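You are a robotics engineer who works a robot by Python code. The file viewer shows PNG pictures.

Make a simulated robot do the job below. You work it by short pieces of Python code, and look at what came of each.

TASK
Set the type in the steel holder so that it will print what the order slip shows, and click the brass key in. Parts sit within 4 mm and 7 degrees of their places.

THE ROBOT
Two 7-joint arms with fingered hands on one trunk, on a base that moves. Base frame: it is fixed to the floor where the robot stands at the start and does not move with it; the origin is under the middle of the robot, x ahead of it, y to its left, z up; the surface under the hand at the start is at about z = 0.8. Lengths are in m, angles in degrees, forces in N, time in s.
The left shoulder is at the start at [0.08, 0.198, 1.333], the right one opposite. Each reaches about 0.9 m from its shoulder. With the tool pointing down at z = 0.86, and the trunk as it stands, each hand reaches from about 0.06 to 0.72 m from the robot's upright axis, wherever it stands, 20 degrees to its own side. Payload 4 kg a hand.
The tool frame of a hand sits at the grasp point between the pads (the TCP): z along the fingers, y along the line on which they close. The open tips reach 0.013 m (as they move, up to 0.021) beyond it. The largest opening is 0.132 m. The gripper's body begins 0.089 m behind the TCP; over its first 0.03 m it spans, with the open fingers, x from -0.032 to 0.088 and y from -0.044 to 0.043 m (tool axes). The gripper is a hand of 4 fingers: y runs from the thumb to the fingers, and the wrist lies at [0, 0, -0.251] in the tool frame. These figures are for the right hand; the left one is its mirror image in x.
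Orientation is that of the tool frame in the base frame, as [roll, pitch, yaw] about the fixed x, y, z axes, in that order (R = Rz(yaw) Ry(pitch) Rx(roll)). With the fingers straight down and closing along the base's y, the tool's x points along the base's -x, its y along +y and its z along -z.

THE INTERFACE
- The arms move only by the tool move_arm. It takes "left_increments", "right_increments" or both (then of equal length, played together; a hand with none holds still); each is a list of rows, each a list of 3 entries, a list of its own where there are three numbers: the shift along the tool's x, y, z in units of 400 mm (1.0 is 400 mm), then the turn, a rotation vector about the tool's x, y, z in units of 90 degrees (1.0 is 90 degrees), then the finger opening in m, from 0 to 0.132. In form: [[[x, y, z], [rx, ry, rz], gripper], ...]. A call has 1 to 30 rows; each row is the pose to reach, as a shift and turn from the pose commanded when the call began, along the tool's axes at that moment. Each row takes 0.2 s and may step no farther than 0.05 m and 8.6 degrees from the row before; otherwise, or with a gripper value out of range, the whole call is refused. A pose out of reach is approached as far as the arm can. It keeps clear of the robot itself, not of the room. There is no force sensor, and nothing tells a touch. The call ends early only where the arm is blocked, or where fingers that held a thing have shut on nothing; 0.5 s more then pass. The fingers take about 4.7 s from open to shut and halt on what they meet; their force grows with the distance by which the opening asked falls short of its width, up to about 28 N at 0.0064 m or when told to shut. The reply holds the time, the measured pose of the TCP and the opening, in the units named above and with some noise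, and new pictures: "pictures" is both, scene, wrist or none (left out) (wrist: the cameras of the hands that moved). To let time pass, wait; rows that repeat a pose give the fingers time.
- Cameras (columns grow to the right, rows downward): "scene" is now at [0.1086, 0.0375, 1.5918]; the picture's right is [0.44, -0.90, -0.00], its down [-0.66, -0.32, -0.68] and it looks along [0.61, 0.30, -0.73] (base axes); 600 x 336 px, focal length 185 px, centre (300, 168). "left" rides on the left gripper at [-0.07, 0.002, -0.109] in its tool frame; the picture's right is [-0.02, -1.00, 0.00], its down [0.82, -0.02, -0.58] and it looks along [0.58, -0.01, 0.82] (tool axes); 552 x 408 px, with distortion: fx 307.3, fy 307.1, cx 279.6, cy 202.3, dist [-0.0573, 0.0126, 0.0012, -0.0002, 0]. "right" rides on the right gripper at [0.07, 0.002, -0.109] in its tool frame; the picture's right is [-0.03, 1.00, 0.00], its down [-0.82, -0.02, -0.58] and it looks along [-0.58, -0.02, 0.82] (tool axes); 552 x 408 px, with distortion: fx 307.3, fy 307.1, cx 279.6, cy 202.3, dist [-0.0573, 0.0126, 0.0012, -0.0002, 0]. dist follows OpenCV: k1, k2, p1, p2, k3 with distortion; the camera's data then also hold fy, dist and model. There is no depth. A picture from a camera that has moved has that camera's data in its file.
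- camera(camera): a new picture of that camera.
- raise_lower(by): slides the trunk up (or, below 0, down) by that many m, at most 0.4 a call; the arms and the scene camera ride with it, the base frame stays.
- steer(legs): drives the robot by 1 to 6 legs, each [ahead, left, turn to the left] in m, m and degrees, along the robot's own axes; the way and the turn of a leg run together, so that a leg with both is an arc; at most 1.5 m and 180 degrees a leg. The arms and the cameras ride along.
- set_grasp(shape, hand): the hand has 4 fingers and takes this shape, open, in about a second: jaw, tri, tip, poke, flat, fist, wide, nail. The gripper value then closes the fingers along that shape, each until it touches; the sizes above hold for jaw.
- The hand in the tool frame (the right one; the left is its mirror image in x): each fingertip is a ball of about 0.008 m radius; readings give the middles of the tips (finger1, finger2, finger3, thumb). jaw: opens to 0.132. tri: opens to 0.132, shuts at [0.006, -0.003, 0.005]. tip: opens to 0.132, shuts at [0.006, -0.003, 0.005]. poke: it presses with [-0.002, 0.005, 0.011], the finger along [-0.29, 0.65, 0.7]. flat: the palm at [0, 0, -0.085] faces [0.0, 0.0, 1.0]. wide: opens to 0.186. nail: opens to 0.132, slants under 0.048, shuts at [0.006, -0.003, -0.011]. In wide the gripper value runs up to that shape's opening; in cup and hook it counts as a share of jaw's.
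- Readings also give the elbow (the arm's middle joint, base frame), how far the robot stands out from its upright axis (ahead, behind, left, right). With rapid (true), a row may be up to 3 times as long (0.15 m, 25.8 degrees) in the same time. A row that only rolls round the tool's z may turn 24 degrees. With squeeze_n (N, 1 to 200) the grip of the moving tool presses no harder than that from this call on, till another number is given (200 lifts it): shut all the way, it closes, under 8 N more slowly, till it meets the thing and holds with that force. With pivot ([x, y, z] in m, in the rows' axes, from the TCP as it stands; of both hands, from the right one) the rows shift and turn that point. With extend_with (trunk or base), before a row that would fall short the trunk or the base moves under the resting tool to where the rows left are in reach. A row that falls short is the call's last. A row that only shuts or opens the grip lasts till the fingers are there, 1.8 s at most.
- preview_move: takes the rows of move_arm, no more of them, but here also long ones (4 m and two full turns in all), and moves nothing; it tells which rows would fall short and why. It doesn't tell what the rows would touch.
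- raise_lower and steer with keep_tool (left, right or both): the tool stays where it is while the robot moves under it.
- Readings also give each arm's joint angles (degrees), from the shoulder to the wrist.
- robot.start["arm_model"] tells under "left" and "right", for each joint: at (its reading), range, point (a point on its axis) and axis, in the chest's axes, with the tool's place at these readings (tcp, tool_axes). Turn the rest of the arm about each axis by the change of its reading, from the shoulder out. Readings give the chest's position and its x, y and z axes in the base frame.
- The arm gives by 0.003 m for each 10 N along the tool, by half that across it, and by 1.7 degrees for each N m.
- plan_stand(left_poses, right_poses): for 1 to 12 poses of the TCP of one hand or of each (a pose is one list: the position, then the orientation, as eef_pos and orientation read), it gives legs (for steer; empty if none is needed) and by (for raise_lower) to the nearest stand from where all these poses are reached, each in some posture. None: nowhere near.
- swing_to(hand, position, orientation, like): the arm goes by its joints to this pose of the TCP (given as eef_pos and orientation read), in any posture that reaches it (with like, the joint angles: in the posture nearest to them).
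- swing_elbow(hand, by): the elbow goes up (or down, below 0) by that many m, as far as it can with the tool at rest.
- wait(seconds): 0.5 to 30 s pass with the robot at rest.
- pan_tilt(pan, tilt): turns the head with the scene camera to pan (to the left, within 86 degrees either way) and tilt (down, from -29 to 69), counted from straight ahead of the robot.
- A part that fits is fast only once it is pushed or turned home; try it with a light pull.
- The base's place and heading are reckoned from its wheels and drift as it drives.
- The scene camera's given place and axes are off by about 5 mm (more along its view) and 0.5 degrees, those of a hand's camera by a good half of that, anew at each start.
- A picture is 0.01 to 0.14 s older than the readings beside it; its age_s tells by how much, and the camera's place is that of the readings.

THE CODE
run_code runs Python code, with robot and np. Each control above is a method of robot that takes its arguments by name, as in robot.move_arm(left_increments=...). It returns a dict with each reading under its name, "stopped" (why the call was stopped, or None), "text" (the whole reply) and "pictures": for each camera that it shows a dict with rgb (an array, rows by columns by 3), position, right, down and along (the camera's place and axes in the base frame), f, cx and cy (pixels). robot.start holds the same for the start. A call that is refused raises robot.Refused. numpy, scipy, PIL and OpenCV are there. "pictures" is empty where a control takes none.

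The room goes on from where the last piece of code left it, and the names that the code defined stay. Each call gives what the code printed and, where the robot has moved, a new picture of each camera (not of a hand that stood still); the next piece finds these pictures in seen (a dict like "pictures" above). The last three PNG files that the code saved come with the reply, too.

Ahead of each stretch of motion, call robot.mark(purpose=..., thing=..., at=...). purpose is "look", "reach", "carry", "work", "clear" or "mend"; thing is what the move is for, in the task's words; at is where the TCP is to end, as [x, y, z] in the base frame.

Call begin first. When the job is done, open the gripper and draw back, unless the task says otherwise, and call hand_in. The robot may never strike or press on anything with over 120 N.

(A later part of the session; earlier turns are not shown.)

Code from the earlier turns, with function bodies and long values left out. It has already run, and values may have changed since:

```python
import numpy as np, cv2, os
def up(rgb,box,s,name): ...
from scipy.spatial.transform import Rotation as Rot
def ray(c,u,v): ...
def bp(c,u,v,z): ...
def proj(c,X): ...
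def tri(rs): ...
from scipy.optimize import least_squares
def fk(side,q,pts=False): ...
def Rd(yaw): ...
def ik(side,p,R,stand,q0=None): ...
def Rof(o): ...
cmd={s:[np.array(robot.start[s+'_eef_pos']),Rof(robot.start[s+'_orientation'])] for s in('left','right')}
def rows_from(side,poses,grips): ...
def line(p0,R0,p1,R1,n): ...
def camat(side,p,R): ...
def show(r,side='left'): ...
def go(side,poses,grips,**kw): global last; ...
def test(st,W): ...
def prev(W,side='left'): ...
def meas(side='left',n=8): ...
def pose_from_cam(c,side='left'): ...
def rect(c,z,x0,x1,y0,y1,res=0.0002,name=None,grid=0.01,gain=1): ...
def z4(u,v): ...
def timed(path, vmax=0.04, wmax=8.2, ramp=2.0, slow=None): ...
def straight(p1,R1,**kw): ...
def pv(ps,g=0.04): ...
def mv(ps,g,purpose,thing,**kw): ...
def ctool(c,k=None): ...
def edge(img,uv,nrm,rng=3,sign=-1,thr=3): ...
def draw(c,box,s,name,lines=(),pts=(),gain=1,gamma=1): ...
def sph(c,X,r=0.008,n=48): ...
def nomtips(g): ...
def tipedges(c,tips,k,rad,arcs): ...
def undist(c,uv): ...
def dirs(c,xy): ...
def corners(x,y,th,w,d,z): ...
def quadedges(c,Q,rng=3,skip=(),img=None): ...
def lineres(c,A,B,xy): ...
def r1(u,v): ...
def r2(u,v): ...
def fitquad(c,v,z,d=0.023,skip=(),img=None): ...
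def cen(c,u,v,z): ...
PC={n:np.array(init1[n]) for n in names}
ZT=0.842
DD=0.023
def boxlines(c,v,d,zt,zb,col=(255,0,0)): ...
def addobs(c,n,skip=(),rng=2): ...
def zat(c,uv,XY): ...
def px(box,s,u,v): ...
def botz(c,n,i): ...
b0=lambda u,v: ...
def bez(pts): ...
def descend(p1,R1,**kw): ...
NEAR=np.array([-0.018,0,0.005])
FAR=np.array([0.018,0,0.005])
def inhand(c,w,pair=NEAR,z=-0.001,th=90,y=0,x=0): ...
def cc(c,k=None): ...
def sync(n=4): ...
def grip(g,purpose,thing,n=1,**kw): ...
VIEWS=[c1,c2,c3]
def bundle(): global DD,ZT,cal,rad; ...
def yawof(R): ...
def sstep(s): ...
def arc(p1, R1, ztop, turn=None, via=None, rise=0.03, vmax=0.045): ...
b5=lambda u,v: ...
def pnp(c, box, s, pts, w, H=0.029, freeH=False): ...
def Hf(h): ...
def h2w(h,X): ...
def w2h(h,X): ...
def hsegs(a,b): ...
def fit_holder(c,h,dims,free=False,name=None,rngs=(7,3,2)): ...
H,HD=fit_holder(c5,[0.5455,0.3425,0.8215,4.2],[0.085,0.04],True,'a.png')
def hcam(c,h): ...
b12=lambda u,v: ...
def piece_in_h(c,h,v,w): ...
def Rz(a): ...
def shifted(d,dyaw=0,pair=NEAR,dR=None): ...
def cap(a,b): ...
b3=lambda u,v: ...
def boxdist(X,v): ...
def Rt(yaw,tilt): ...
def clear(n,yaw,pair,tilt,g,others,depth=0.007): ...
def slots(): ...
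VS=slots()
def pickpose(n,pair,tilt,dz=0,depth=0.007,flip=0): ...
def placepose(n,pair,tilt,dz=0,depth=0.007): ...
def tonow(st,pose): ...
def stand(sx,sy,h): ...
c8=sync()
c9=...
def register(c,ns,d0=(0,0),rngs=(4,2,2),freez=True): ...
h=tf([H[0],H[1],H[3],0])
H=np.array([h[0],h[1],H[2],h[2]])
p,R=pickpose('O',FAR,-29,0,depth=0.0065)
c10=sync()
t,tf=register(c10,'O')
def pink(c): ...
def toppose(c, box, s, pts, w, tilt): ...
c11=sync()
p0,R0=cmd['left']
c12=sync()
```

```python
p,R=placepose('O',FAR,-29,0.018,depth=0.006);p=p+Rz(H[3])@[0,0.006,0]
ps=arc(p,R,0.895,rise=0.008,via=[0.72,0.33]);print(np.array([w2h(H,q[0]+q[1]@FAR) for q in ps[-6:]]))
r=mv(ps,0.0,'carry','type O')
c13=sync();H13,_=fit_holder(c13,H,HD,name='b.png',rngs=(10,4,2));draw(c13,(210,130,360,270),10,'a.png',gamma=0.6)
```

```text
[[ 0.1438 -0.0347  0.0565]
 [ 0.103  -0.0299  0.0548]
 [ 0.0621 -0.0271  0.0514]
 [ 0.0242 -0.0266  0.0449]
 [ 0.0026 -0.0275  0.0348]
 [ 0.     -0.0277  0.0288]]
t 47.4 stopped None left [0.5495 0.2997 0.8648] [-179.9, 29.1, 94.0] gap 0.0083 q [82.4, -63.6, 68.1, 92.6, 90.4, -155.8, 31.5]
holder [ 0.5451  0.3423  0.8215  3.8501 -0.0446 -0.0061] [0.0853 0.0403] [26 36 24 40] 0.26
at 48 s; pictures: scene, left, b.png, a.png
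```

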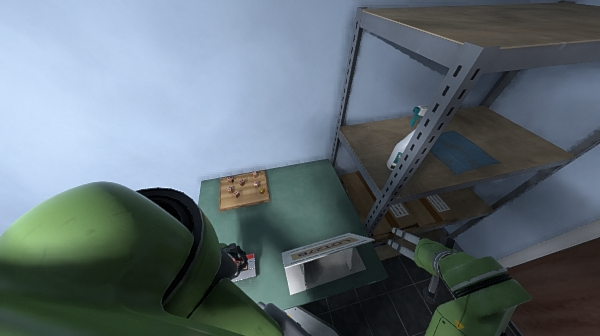

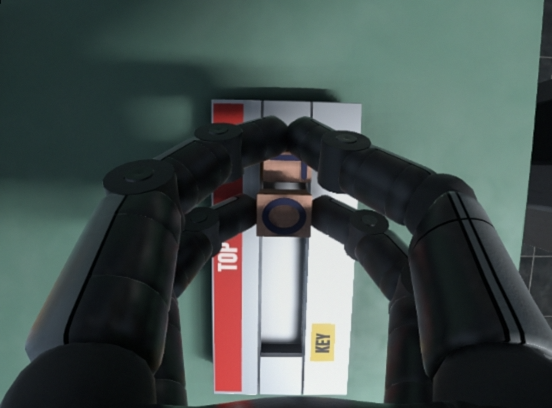

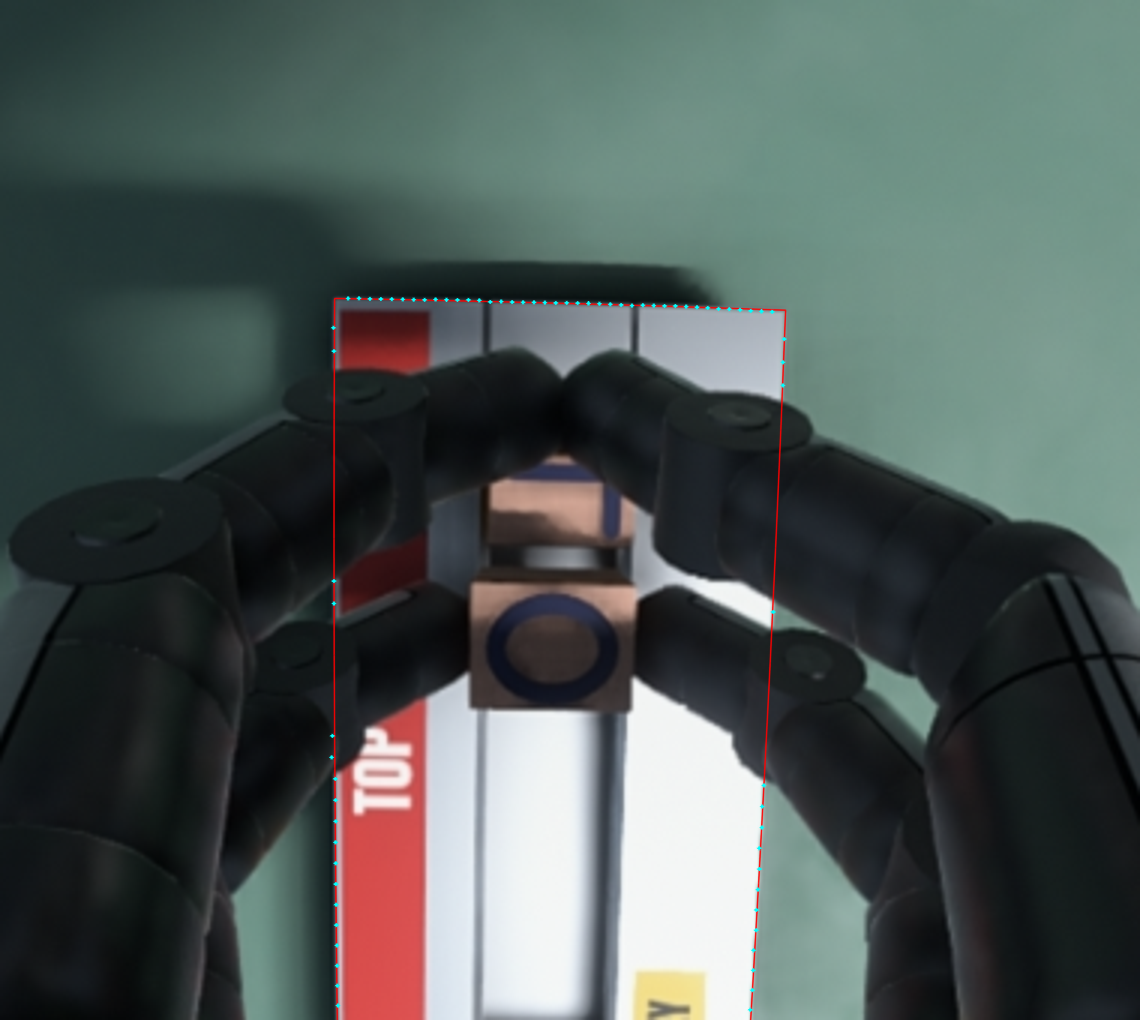

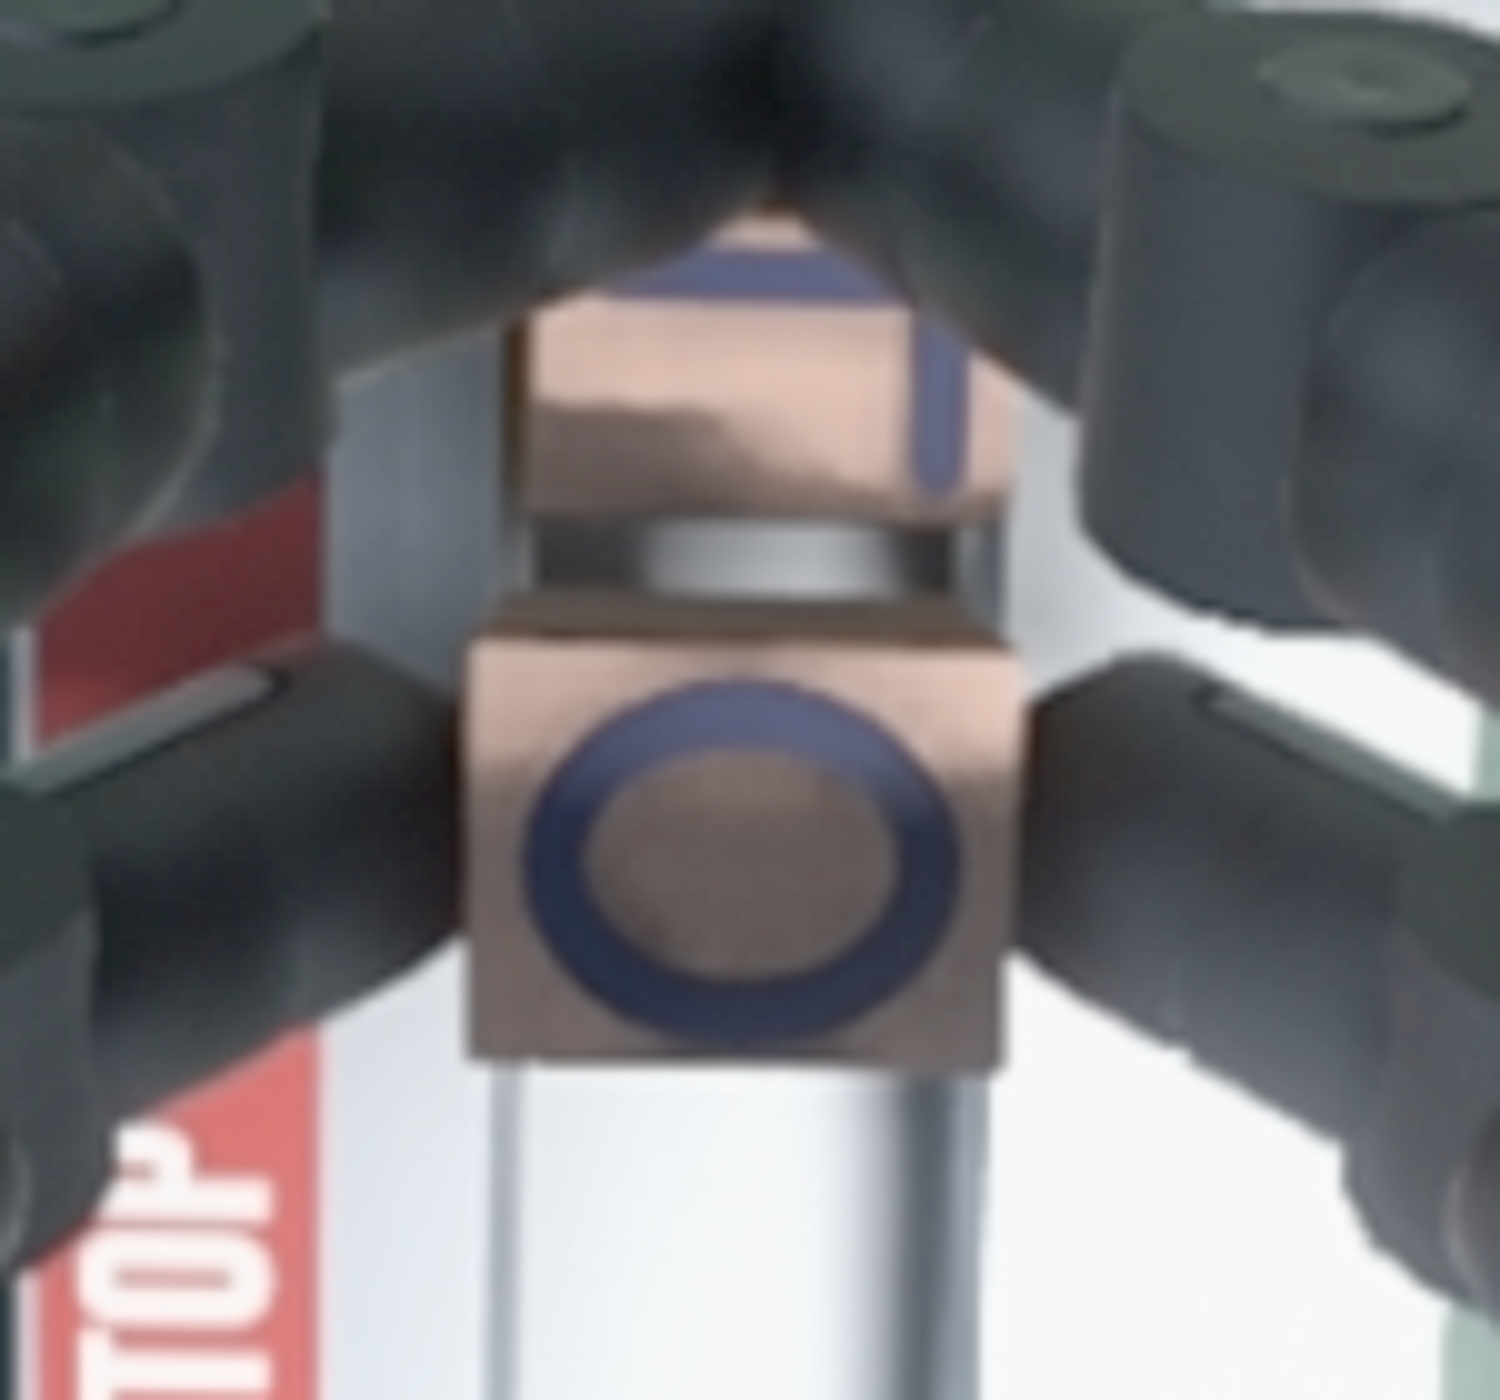

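```python
def held(c,h,box,s,pts,w,Hh=0.027):
    # corners: top near-left, near-right, far-right, far-left, [bottom near-left, near-right]; result in the holder frame
    Hc=hcam(c,h);uv=np.array([px(box,s,*p) for p in pts])
    def model(v):
        w=v[6];M=np.array([[DD/2,-w/2,0],[-DD/2,-w/2,0],[-DD/2,w/2,0],[DD/2,w/2,0],[DD/2,-w/2,-Hh],[-DD/2,-w/2,-Hh]])
        return Rot.from_rotvec(v[3:6]).apply(M)+v[:3]
    z0=0.03;x0=bp(Hc,*uv[:4].mean(0),z0)
    s=least_squares(lambda v:np.r_[(proj(Hc,model(v)[:len(uv)])-uv).ravel(),v[3:5]*(3 if len(uv)>4 else 300)],np.r_[x0,0,0,0,w],x_scale=1e-3);M=model(s.x)
    print('top',s.x[:3],'rot',np.degrees(s.x[3:6]).round(1),'w',s.x[6].round(4),'rms',np.std(s.fun).round(2),'\n top near',M[:2].mean(0),'top far',M[2:4].mean(0),'bottom near',M[4:].mean(0));return s.x
held(c13,H13,(210,130),10,[(467,638),(1026,648),(1006,1071),(465,1060)],0.0187)
Hc=hcam(c13,H13)
print('L far edge',[bp(Hc,*px((210,130),10,*p),0.0168) for p in[(524,512),(1012,524)]],'L near',bp(Hc,*px((210,130),10,765,212),0.0168))
```

```text
top [ 0.0015 -0.0293  0.0385] rot [-0.   0.  -0.1] w 0.0182 rms 0.16 
 top near [ 0.0014 -0.0384  0.0385] top far [ 0.0015 -0.0203  0.0385] bottom near [ 0.0014 -0.0384  0.0115]
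L far edge [array([ 0.0118, -0.0429,  0.0168]), array([-0.0122, -0.0428,  0.0168])] L near [ 0.0003 -0.0577  0.0168]
at 48 s; pictures: none, as the robot has not moved
```

```python
H=H13[:4].copy()
p,R=shifted([-0.0015,-0.0038,-0.0193],0,FAR)
r=mv(descend(p,R,vmax=0.006),0.0,'carry','type O')
c14=sync();H14,_=fit_holder(c14,H,HD);draw(c14,(210,130,360,270),10,'a.png',gamma=0.6)
print(w2h(H14,c14['tcp'][0]+c14['tcp'][1]@FAR))
```

```text
t 51.5 stopped None left [0.5484 0.295  0.8471] [180.0, 29.0, 94.0] gap 0.0084 q [81.9, -60.0, 61.8, 94.7, 88.2, -153.3, 29.5]
holder [ 0.5449  0.3412  0.8212  3.8738 -0.0108 -0.0858] [0.0853 0.0403] [19  0 22 40] 0.2
[ 0.0004 -0.0331  0.0128]
at 52 s; pictures: scene, left, a.png
```

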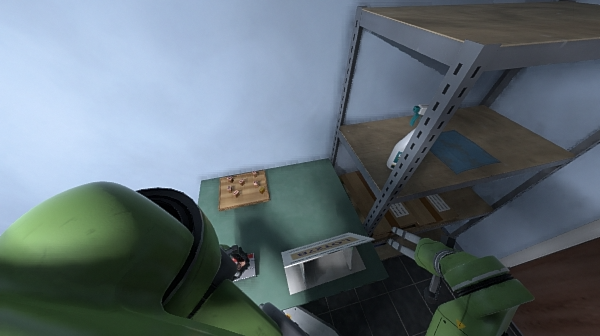

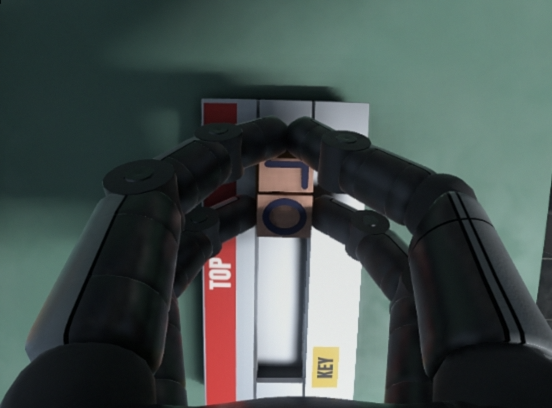

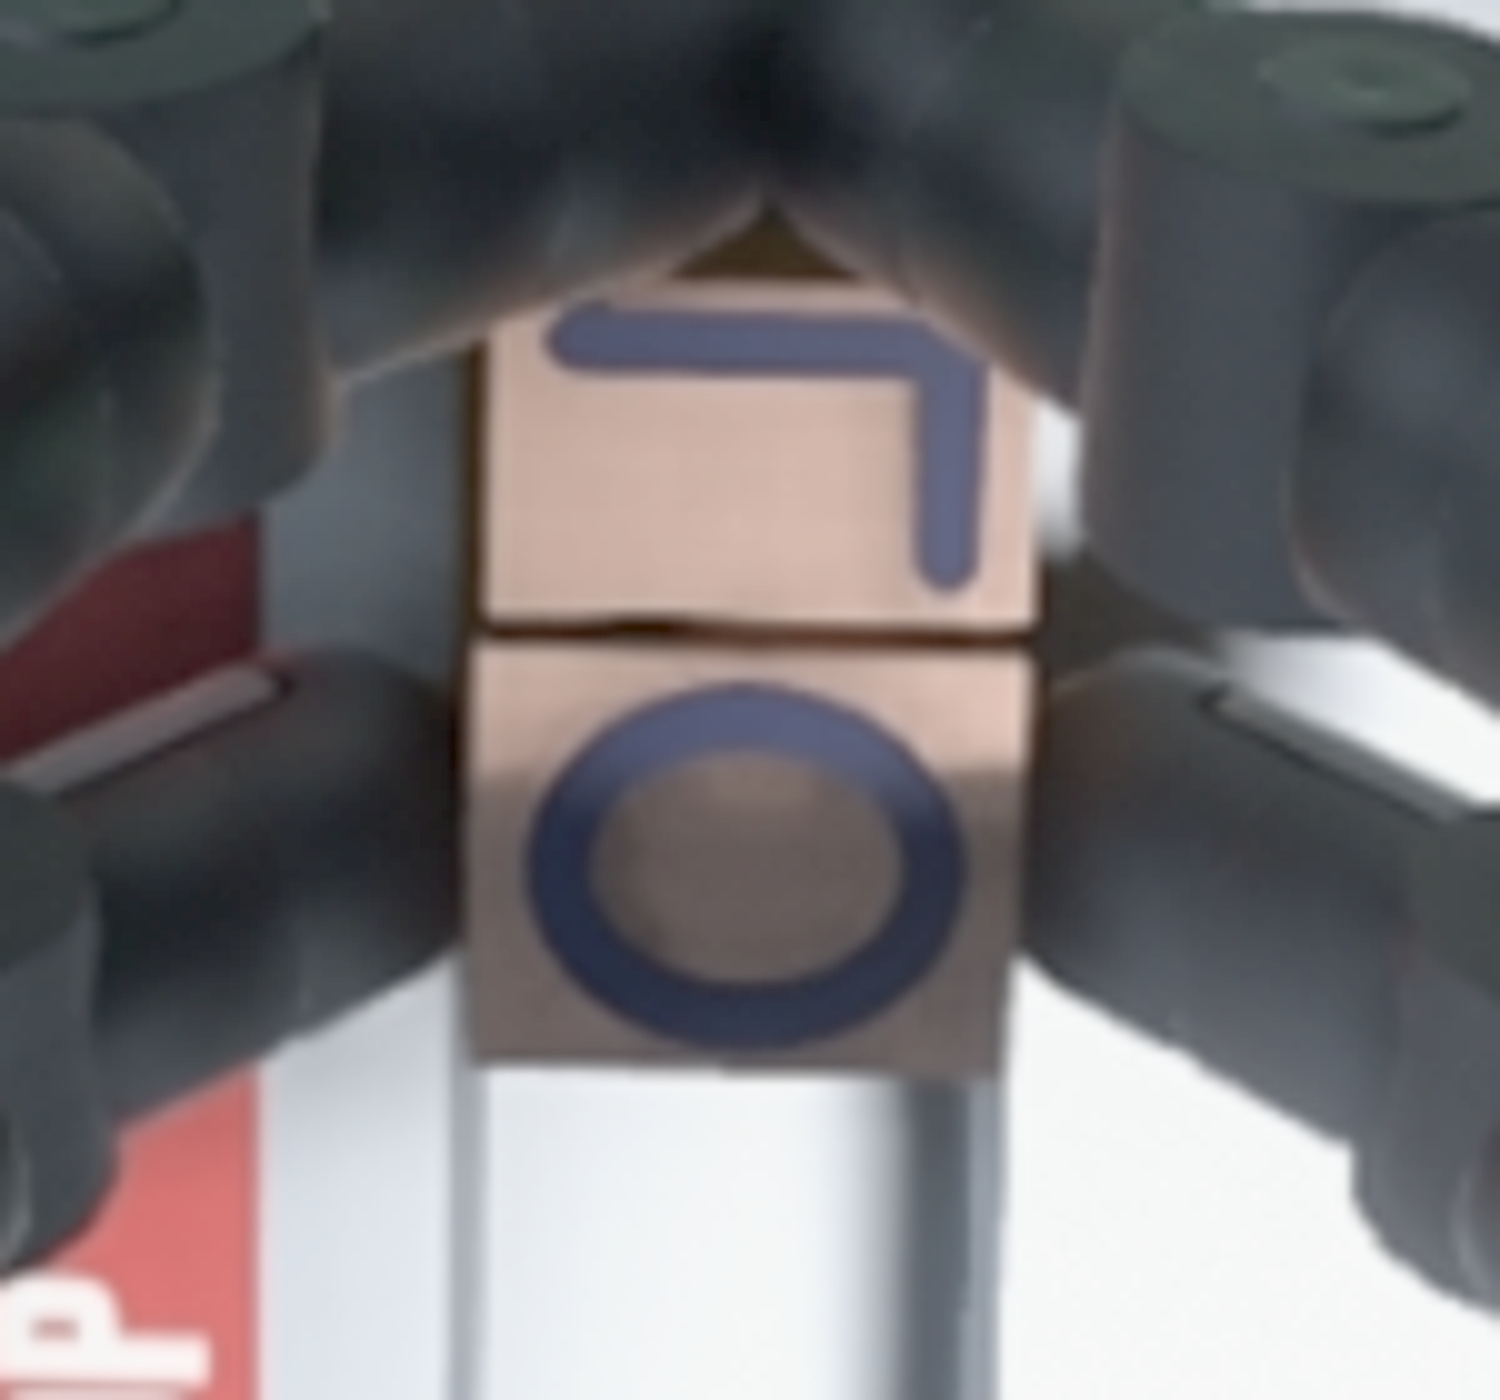

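```python
def release(thing,d=(0,0,0),g=0.032):
    p,R=shifted(d);robot.mark(purpose='clear',thing=thing,at=p.tolist())
    if np.linalg.norm(d)>0: return go('left',[(p,R),(p,R)],[0.0,g])
    return go('left',[(p,R)],[g])
r=release('type O',[-0.0003,0,-0.0015])
c15=sync();print(c15['tips']);H15,_=fit_holder(c15,H,HD);draw(c15,(210,130,360,270),10,'a.png',gamma=0.6)
```

```text
t 53.6 stopped None left [0.5487 0.2958 0.848 ] [179.9, 28.8, 94.1] gap 0.0316 q [81.9, -59.8, 61.5, 94.9, 87.9, -153.1, 29.3]
[[-0.0179  0.0238  0.005 ]
 [ 0.018   0.0231  0.0044]
 [ 0.0188 -0.0228  0.0042]
 [-0.0176 -0.0237  0.0051]]
holder [ 0.5448  0.3408  0.8228  4.0638 -0.0521 -0.0561] [0.0853 0.0403] [24  0 24 40] 0.22
at 54 s; pictures: scene, left, a.png
```

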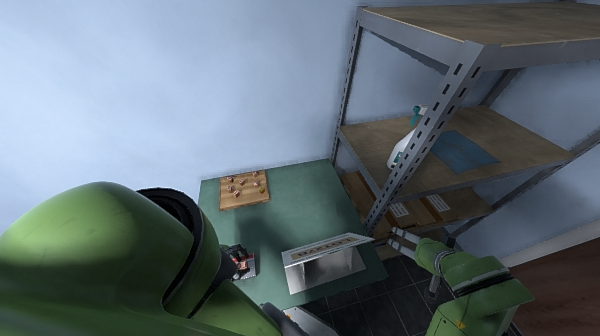

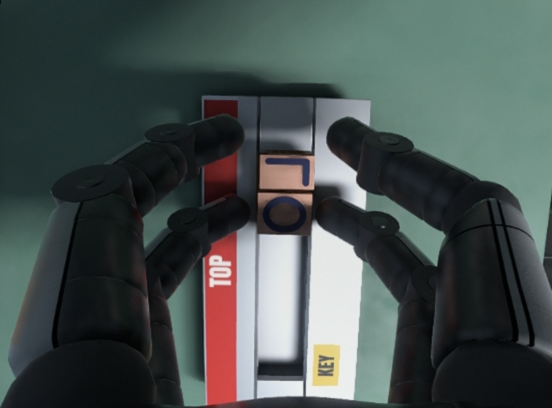

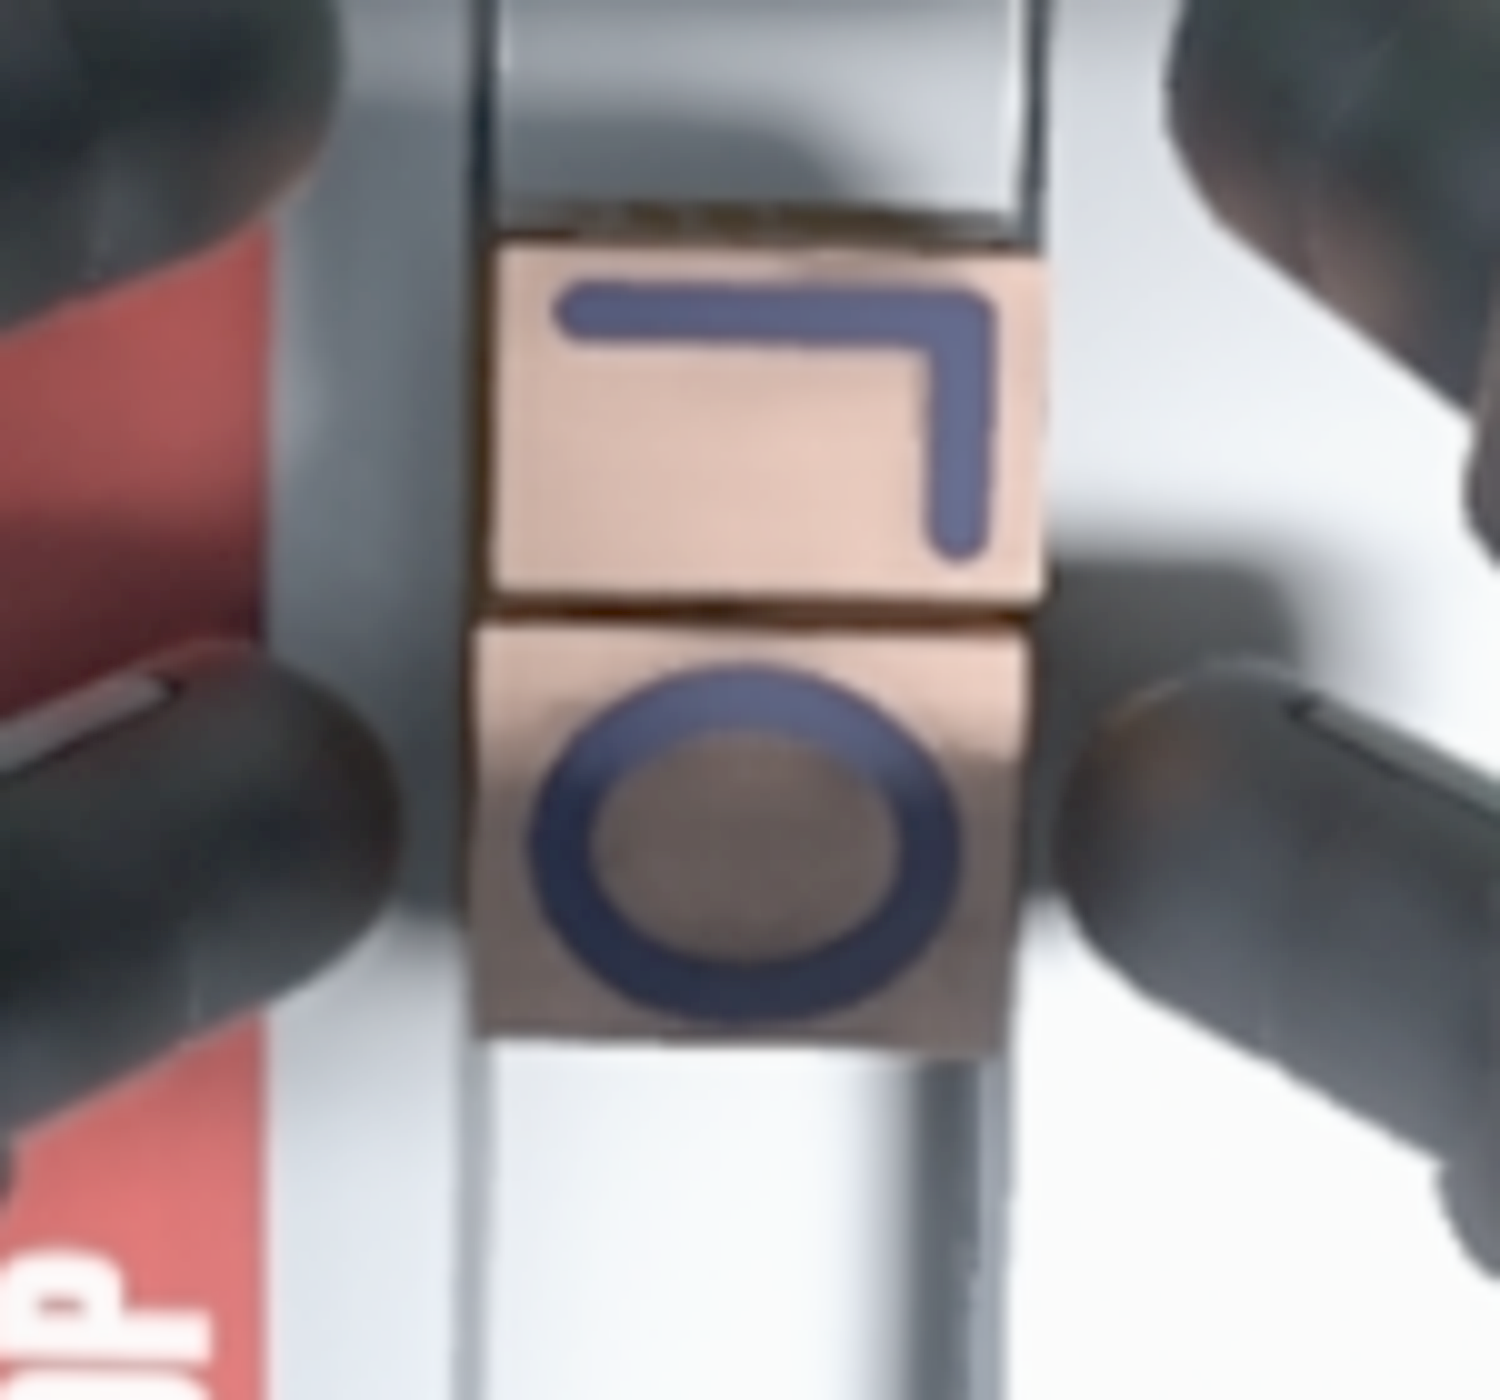

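```python
Hc=hcam(c15,H15);print([bp(Hc,*px((210,130),10,*p),0.0168) for p in[(770,250),(768,601),(752,627),(745,1046)]])
H=np.array([0.545,0.3414,0.8217,3.93])
p,R=pickpose('T',NEAR,0,0.028,depth=0.0065)
ps=arc(p,R,0.895,rise=0.02,via=[0.72,0.35]);print(len(ps))
r=mv(ps,0.034,'reach','type T')
c16=sync()
def register(c,ns,d0=(0,0),rngs=(5,3,2),freez=False,usepink=True):
    C=cc(c);t=np.r_[d0,0.,0.];m=np.mean([PC[n][:2] for n in ns],0);img=cv2.GaussianBlur(pink(c),(0,0),0.5) if usepink else None
    def tf(v,t): return np.r_[m+t[:2]+Rz(t[2])[:2,:2]@(v[:2]-m),v[2]+t[2],v[3]]
    for rng in rngs:
        O=[]
        for n in ns:
            E=quadedges(C,corners(*tf(PC[n],t),DD,ZT+t[3]),rng,img=img);O.append((n,np.array([e[0] for e in E]),undist(c,[e[1] for e in E])))
        def f(t):
            out=[[t[3]/(0.002 if freez else 1e-6)]]
            for n,I,xy in O:
                Q=corners(*tf(PC[n],t),DD,ZT+t[3]);out.append(lineres(C,Q[I],Q[(I+1)%4],xy))
            return np.concatenate(out)
        s=least_squares(f,t,x_scale=[1e-3,1e-3,1,1e-3],loss='soft_l1',f_scale=1);t=s.x
    print('shift',t,[len(o[1]) for o in O],round(np.std(s.fun),2));return t,lambda v:tf(np.array(v),t)
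def look(c,n,**kw):
    t,tf=register(c,n,**kw);v=tf(PC[n]);u=proj(cc(c),np.r_[v[:2],ZT])[0].astype(int)
    y0=max(u[1]-60,0)
    draw(c,(u[0]-80,y0,u[0]+80,y0+120),8,'a.png',boxlines(cc(c),v,DD,ZT,ZT-0.027)[:1],gamma=0.7);return v
vT=look(c16,'T')
```

```text
[array([-0.0001, -0.0573,  0.0168]), array([-0.0004, -0.0422,  0.0168]), array([ 0.0003, -0.0411,  0.0168]), array([ 0.0002, -0.0226,  0.0168])]
20
t 58.1 stopped None left [0.8766 0.3276 0.8596] [-179.8, -0.8, -133.7] gap 0.0332 q [43.1, 1.6, 64.9, 29.1, 40.5, -118.2, 169.4]
shift [ 0.0004  0.0002 -0.0277  0.    ] [30] 0.58
at 58 s; pictures: scene, left, a.png
```

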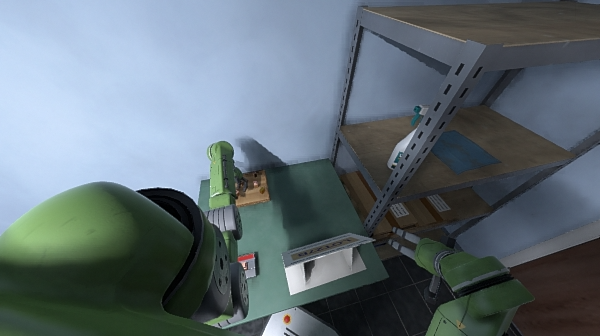

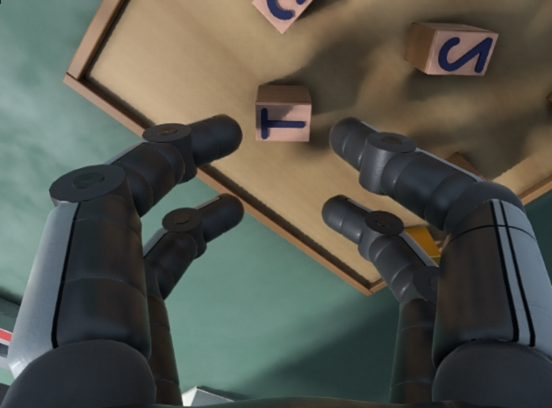

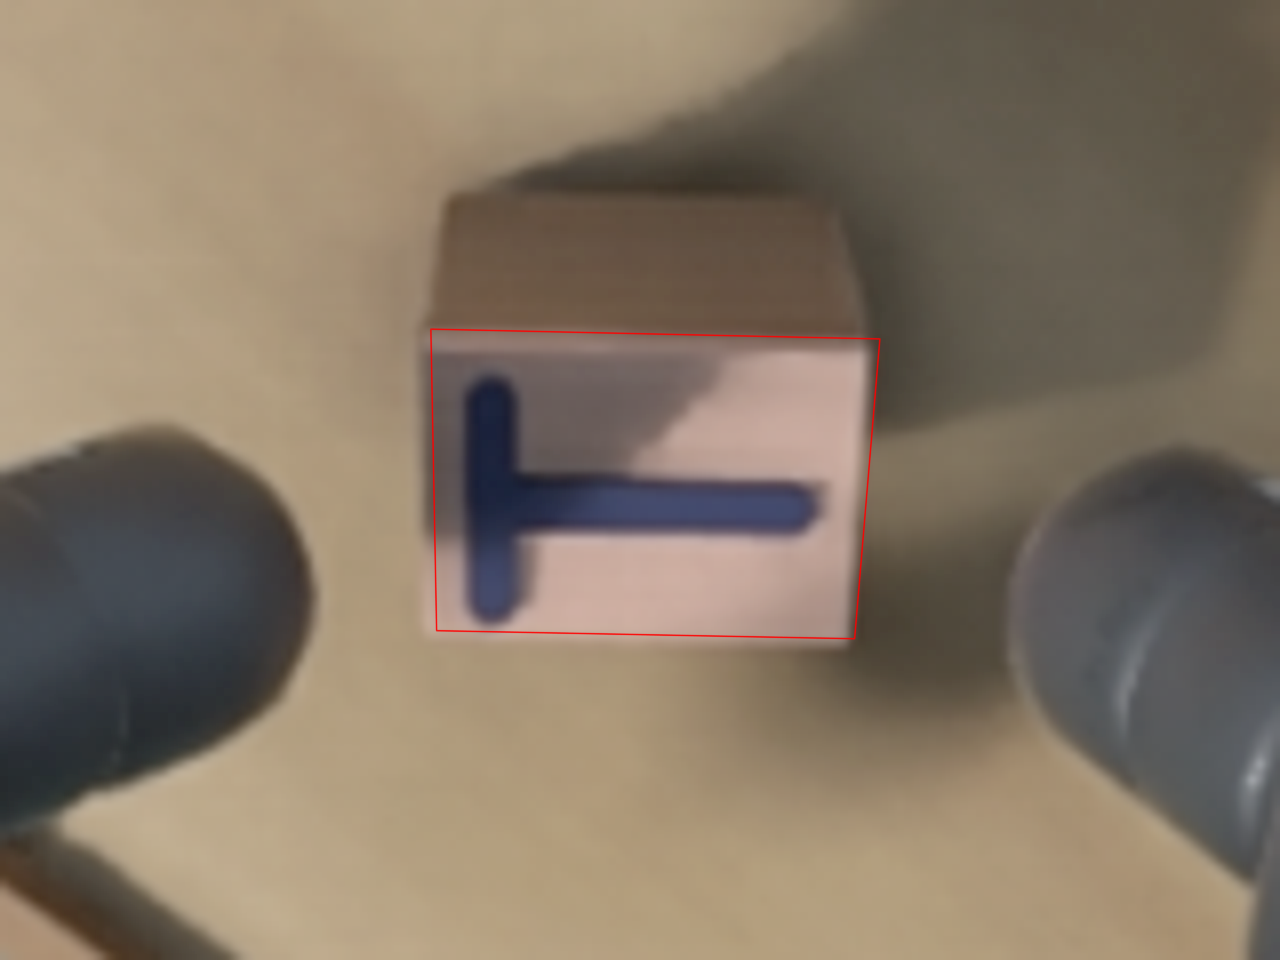

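```python
def setpiece(c,n,box,s,pts,z=None):
    C=cc(c);z=ZT if z is None else z
    Q=np.array([bp(C,*px(box,s,*p),z) for p in pts]);u=(Q[0]-Q[1]+Q[3]-Q[2])/2;w=(Q[3]-Q[0]+Q[2]-Q[1])/2
    th=np.degrees(np.arctan2(u[1]*2-w[0],u[0]*2+w[1]));old=PC[n].copy()
    PC[n]=np.r_[Q.mean(0)[:2],th,np.linalg.norm(w)];print(n,PC[n],'change',PC[n]-old,'depth',np.linalg.norm(u))
u=proj(cc(c16),np.r_[vT[:2],ZT])[0].astype(int)
setpiece(c16,'T',(u[0]-80,max(u[1]-60,0)),8,[(422,349),(872,351),(850,646),(425,638)])
p,R=pickpose('T',NEAR,0,0,depth=0.006)
r=mv(descend(p,R,vmax=0.013),0.030,'reach','type T')
c17=sync();BN=(210,70,360,200);draw(c17,BN,10,'a.png',gamma=0.7)
```

```text
T [  0.8876   0.3404 136.6948   0.0166] change [-0.0004 -0.      0.332  -0.0004] depth 0.023660004040634668
t 59.4 stopped None left [0.8751 0.3264 0.8349] [179.9, 0.2, -133.2] gap 0.0299 q [42.6, 2.3, 58.3, 33.9, 38.3, -115.6, 168.8]
at 59 s; pictures: scene, left, a.png
```

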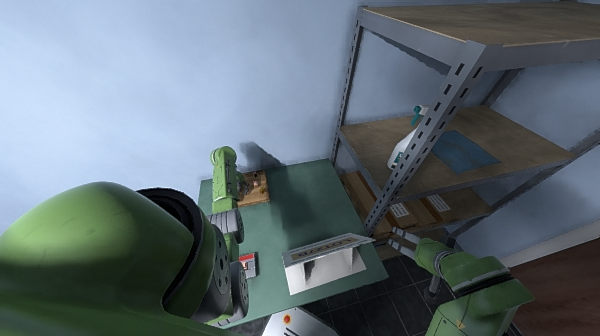

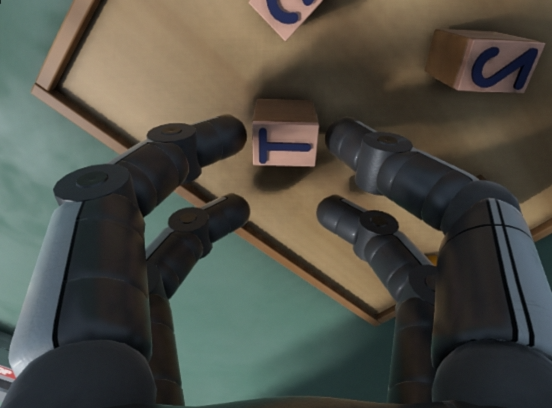

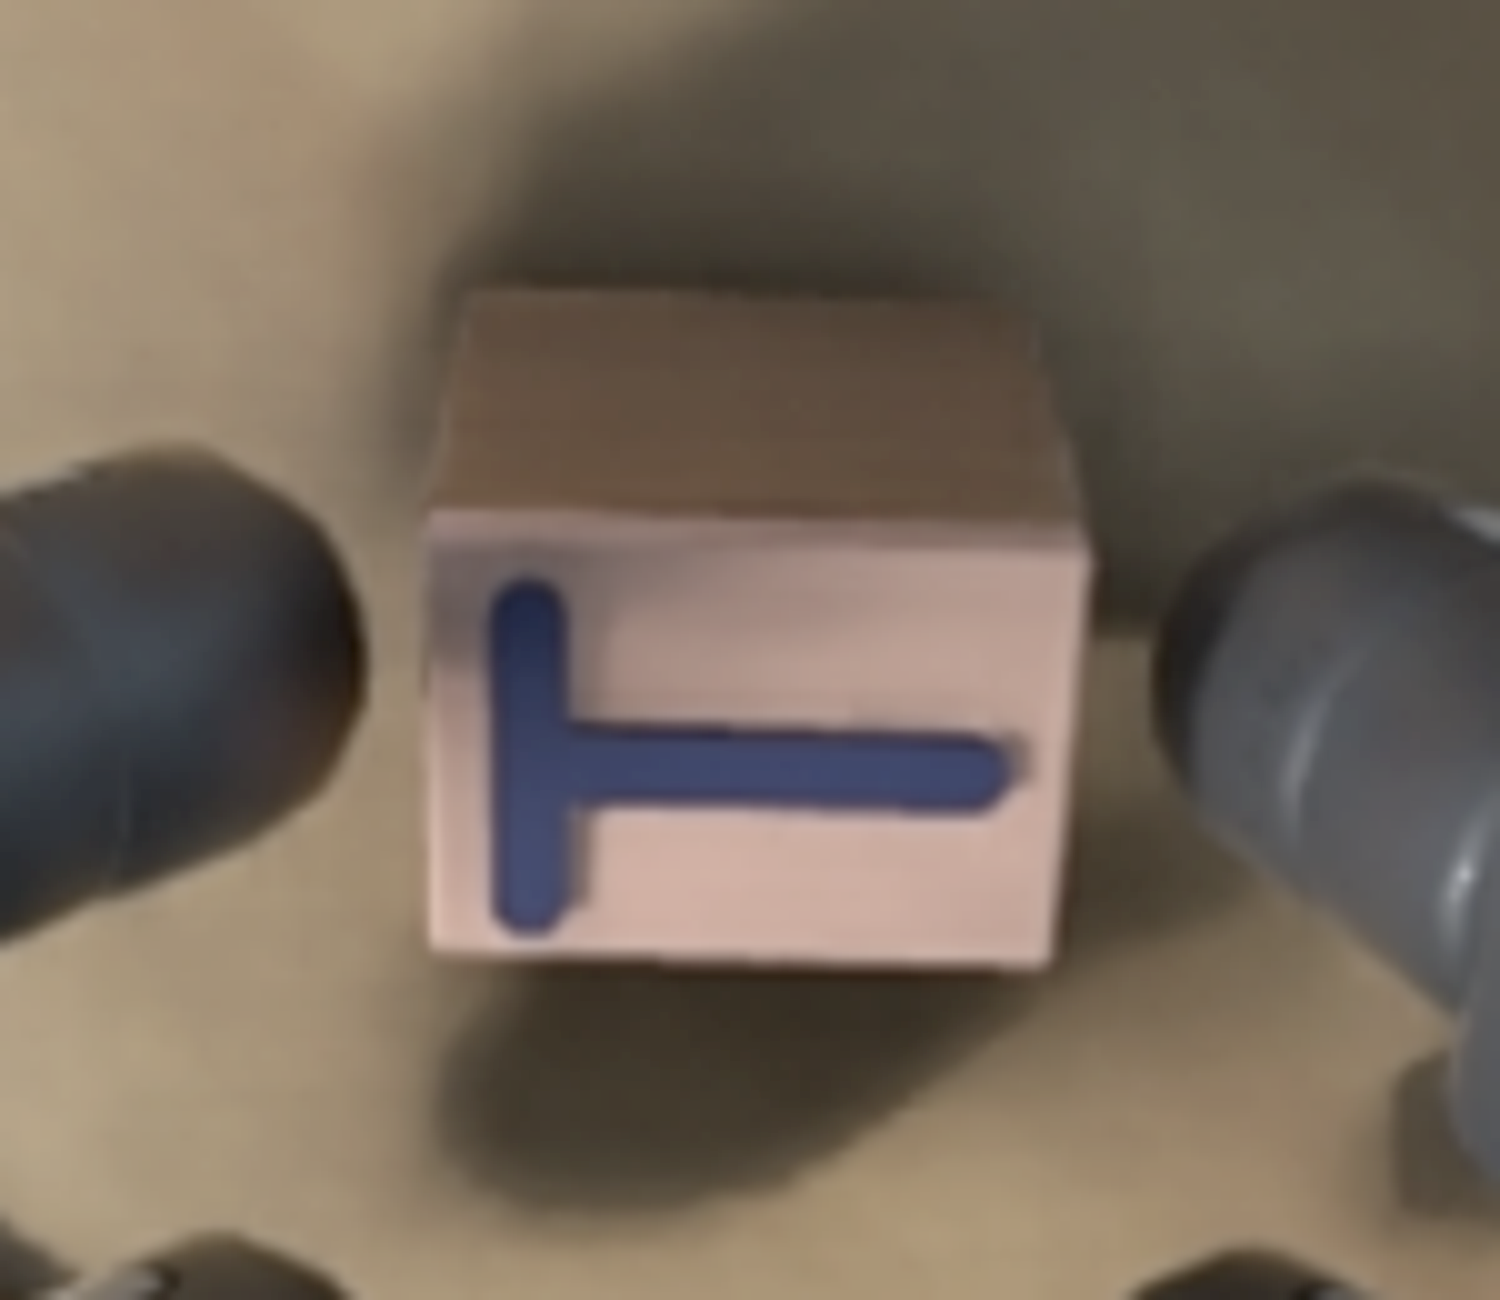

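```python
tT=toppose(c17,BN,10,[(425,538),(1092,553),(1054,968),(430,950)],0.0166,0)
r=grip(0.0,'reach','type T',squeeze_n=6)
def arc(p1,R1,ztop,turn=None,via=None,rise=0.03,vmax=0.045,v0=0.008):
    p0,R0=cmd['left'];p1=np.array(p1,float)
    if turn is None: turn=(yawof(R1)-yawof(R0)+180)%360-180
    rv=Rot.from_matrix((Rz(turn)@R0).T@R1).as_rotvec()
    a=p0+[0,0,rise];mid=[np.r_[via,ztop]] if via is not None else [np.r_[(p0[:2]+p1[:2])/2,ztop]]
    b=bez([a,np.r_[p0[:2],ztop]]+mid+[np.r_[p1[:2],ztop],p1])
    def path(s):
        if s<0.15: return p0+(a-p0)*s/0.15,R0
        u=(s-0.15)/0.85;w=sstep(u/0.95)
        return b(u),Rz(turn*w)@R0@Rot.from_rotvec(rv*w).as_matrix()
    slow=lambda p:min(vmax,v0+0.4*np.linalg.norm(p-p0),0.012+0.5*np.linalg.norm(p-p1))
    return timed(path,slow=slow,ramp=1.5)
VS['T']=-0.0226+0.0006+0.0083
p,R=placepose('T',NEAR,0,0.018,depth=0.008);p=p+Rz(H[3])@[0,0.006,0]
ps=arc(p,R,0.895,rise=0.024,via=[0.72,0.36]);print(len(ps))
r=mv(ps,0.0,'carry','type T')
c18=sync();H18,_=fit_holder(c18,H,HD,name='b.png',rngs=(8,4,2));BN=(210,40,360,190);draw(c18,BN,9,'a.png',gamma=0.6)
```

```text
top centre [-0.0183  0.0007 -0.0032] from pinch (along, across, down) [-0.0003  0.0007 -0.0082] yaw 0.2 w 0.0163 rms 0.2
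t 61.0 stopped None left [0.8753 0.3264 0.835 ] [179.9, 0.2, -133.2] gap 0.0122 q [42.6, 2.3, 58.3, 33.9, 38.3, -115.6, 168.9]
[[-0.0184, 0.0179, 0.0052], [0.0178, 0.0064, 0.0056], [0.0183, -0.004, 0.0045], [-0.0178, -0.0171, 0.0048]]
22
t 65.9 stopped None left [0.5422 0.3527 0.8536] [179.7, -0.3, 94.2] gap 0.0123 q [65.2, -57.9, 46.8, 116.7, 49.1, -133.2, 24.3]
holder [ 0.5439  0.3421  0.8227  4.1165 -0.0114  0.0404] [0.0853 0.0403] [16 29 16] 0.16
at 66 s; pictures: scene, left, b.png, a.png
```

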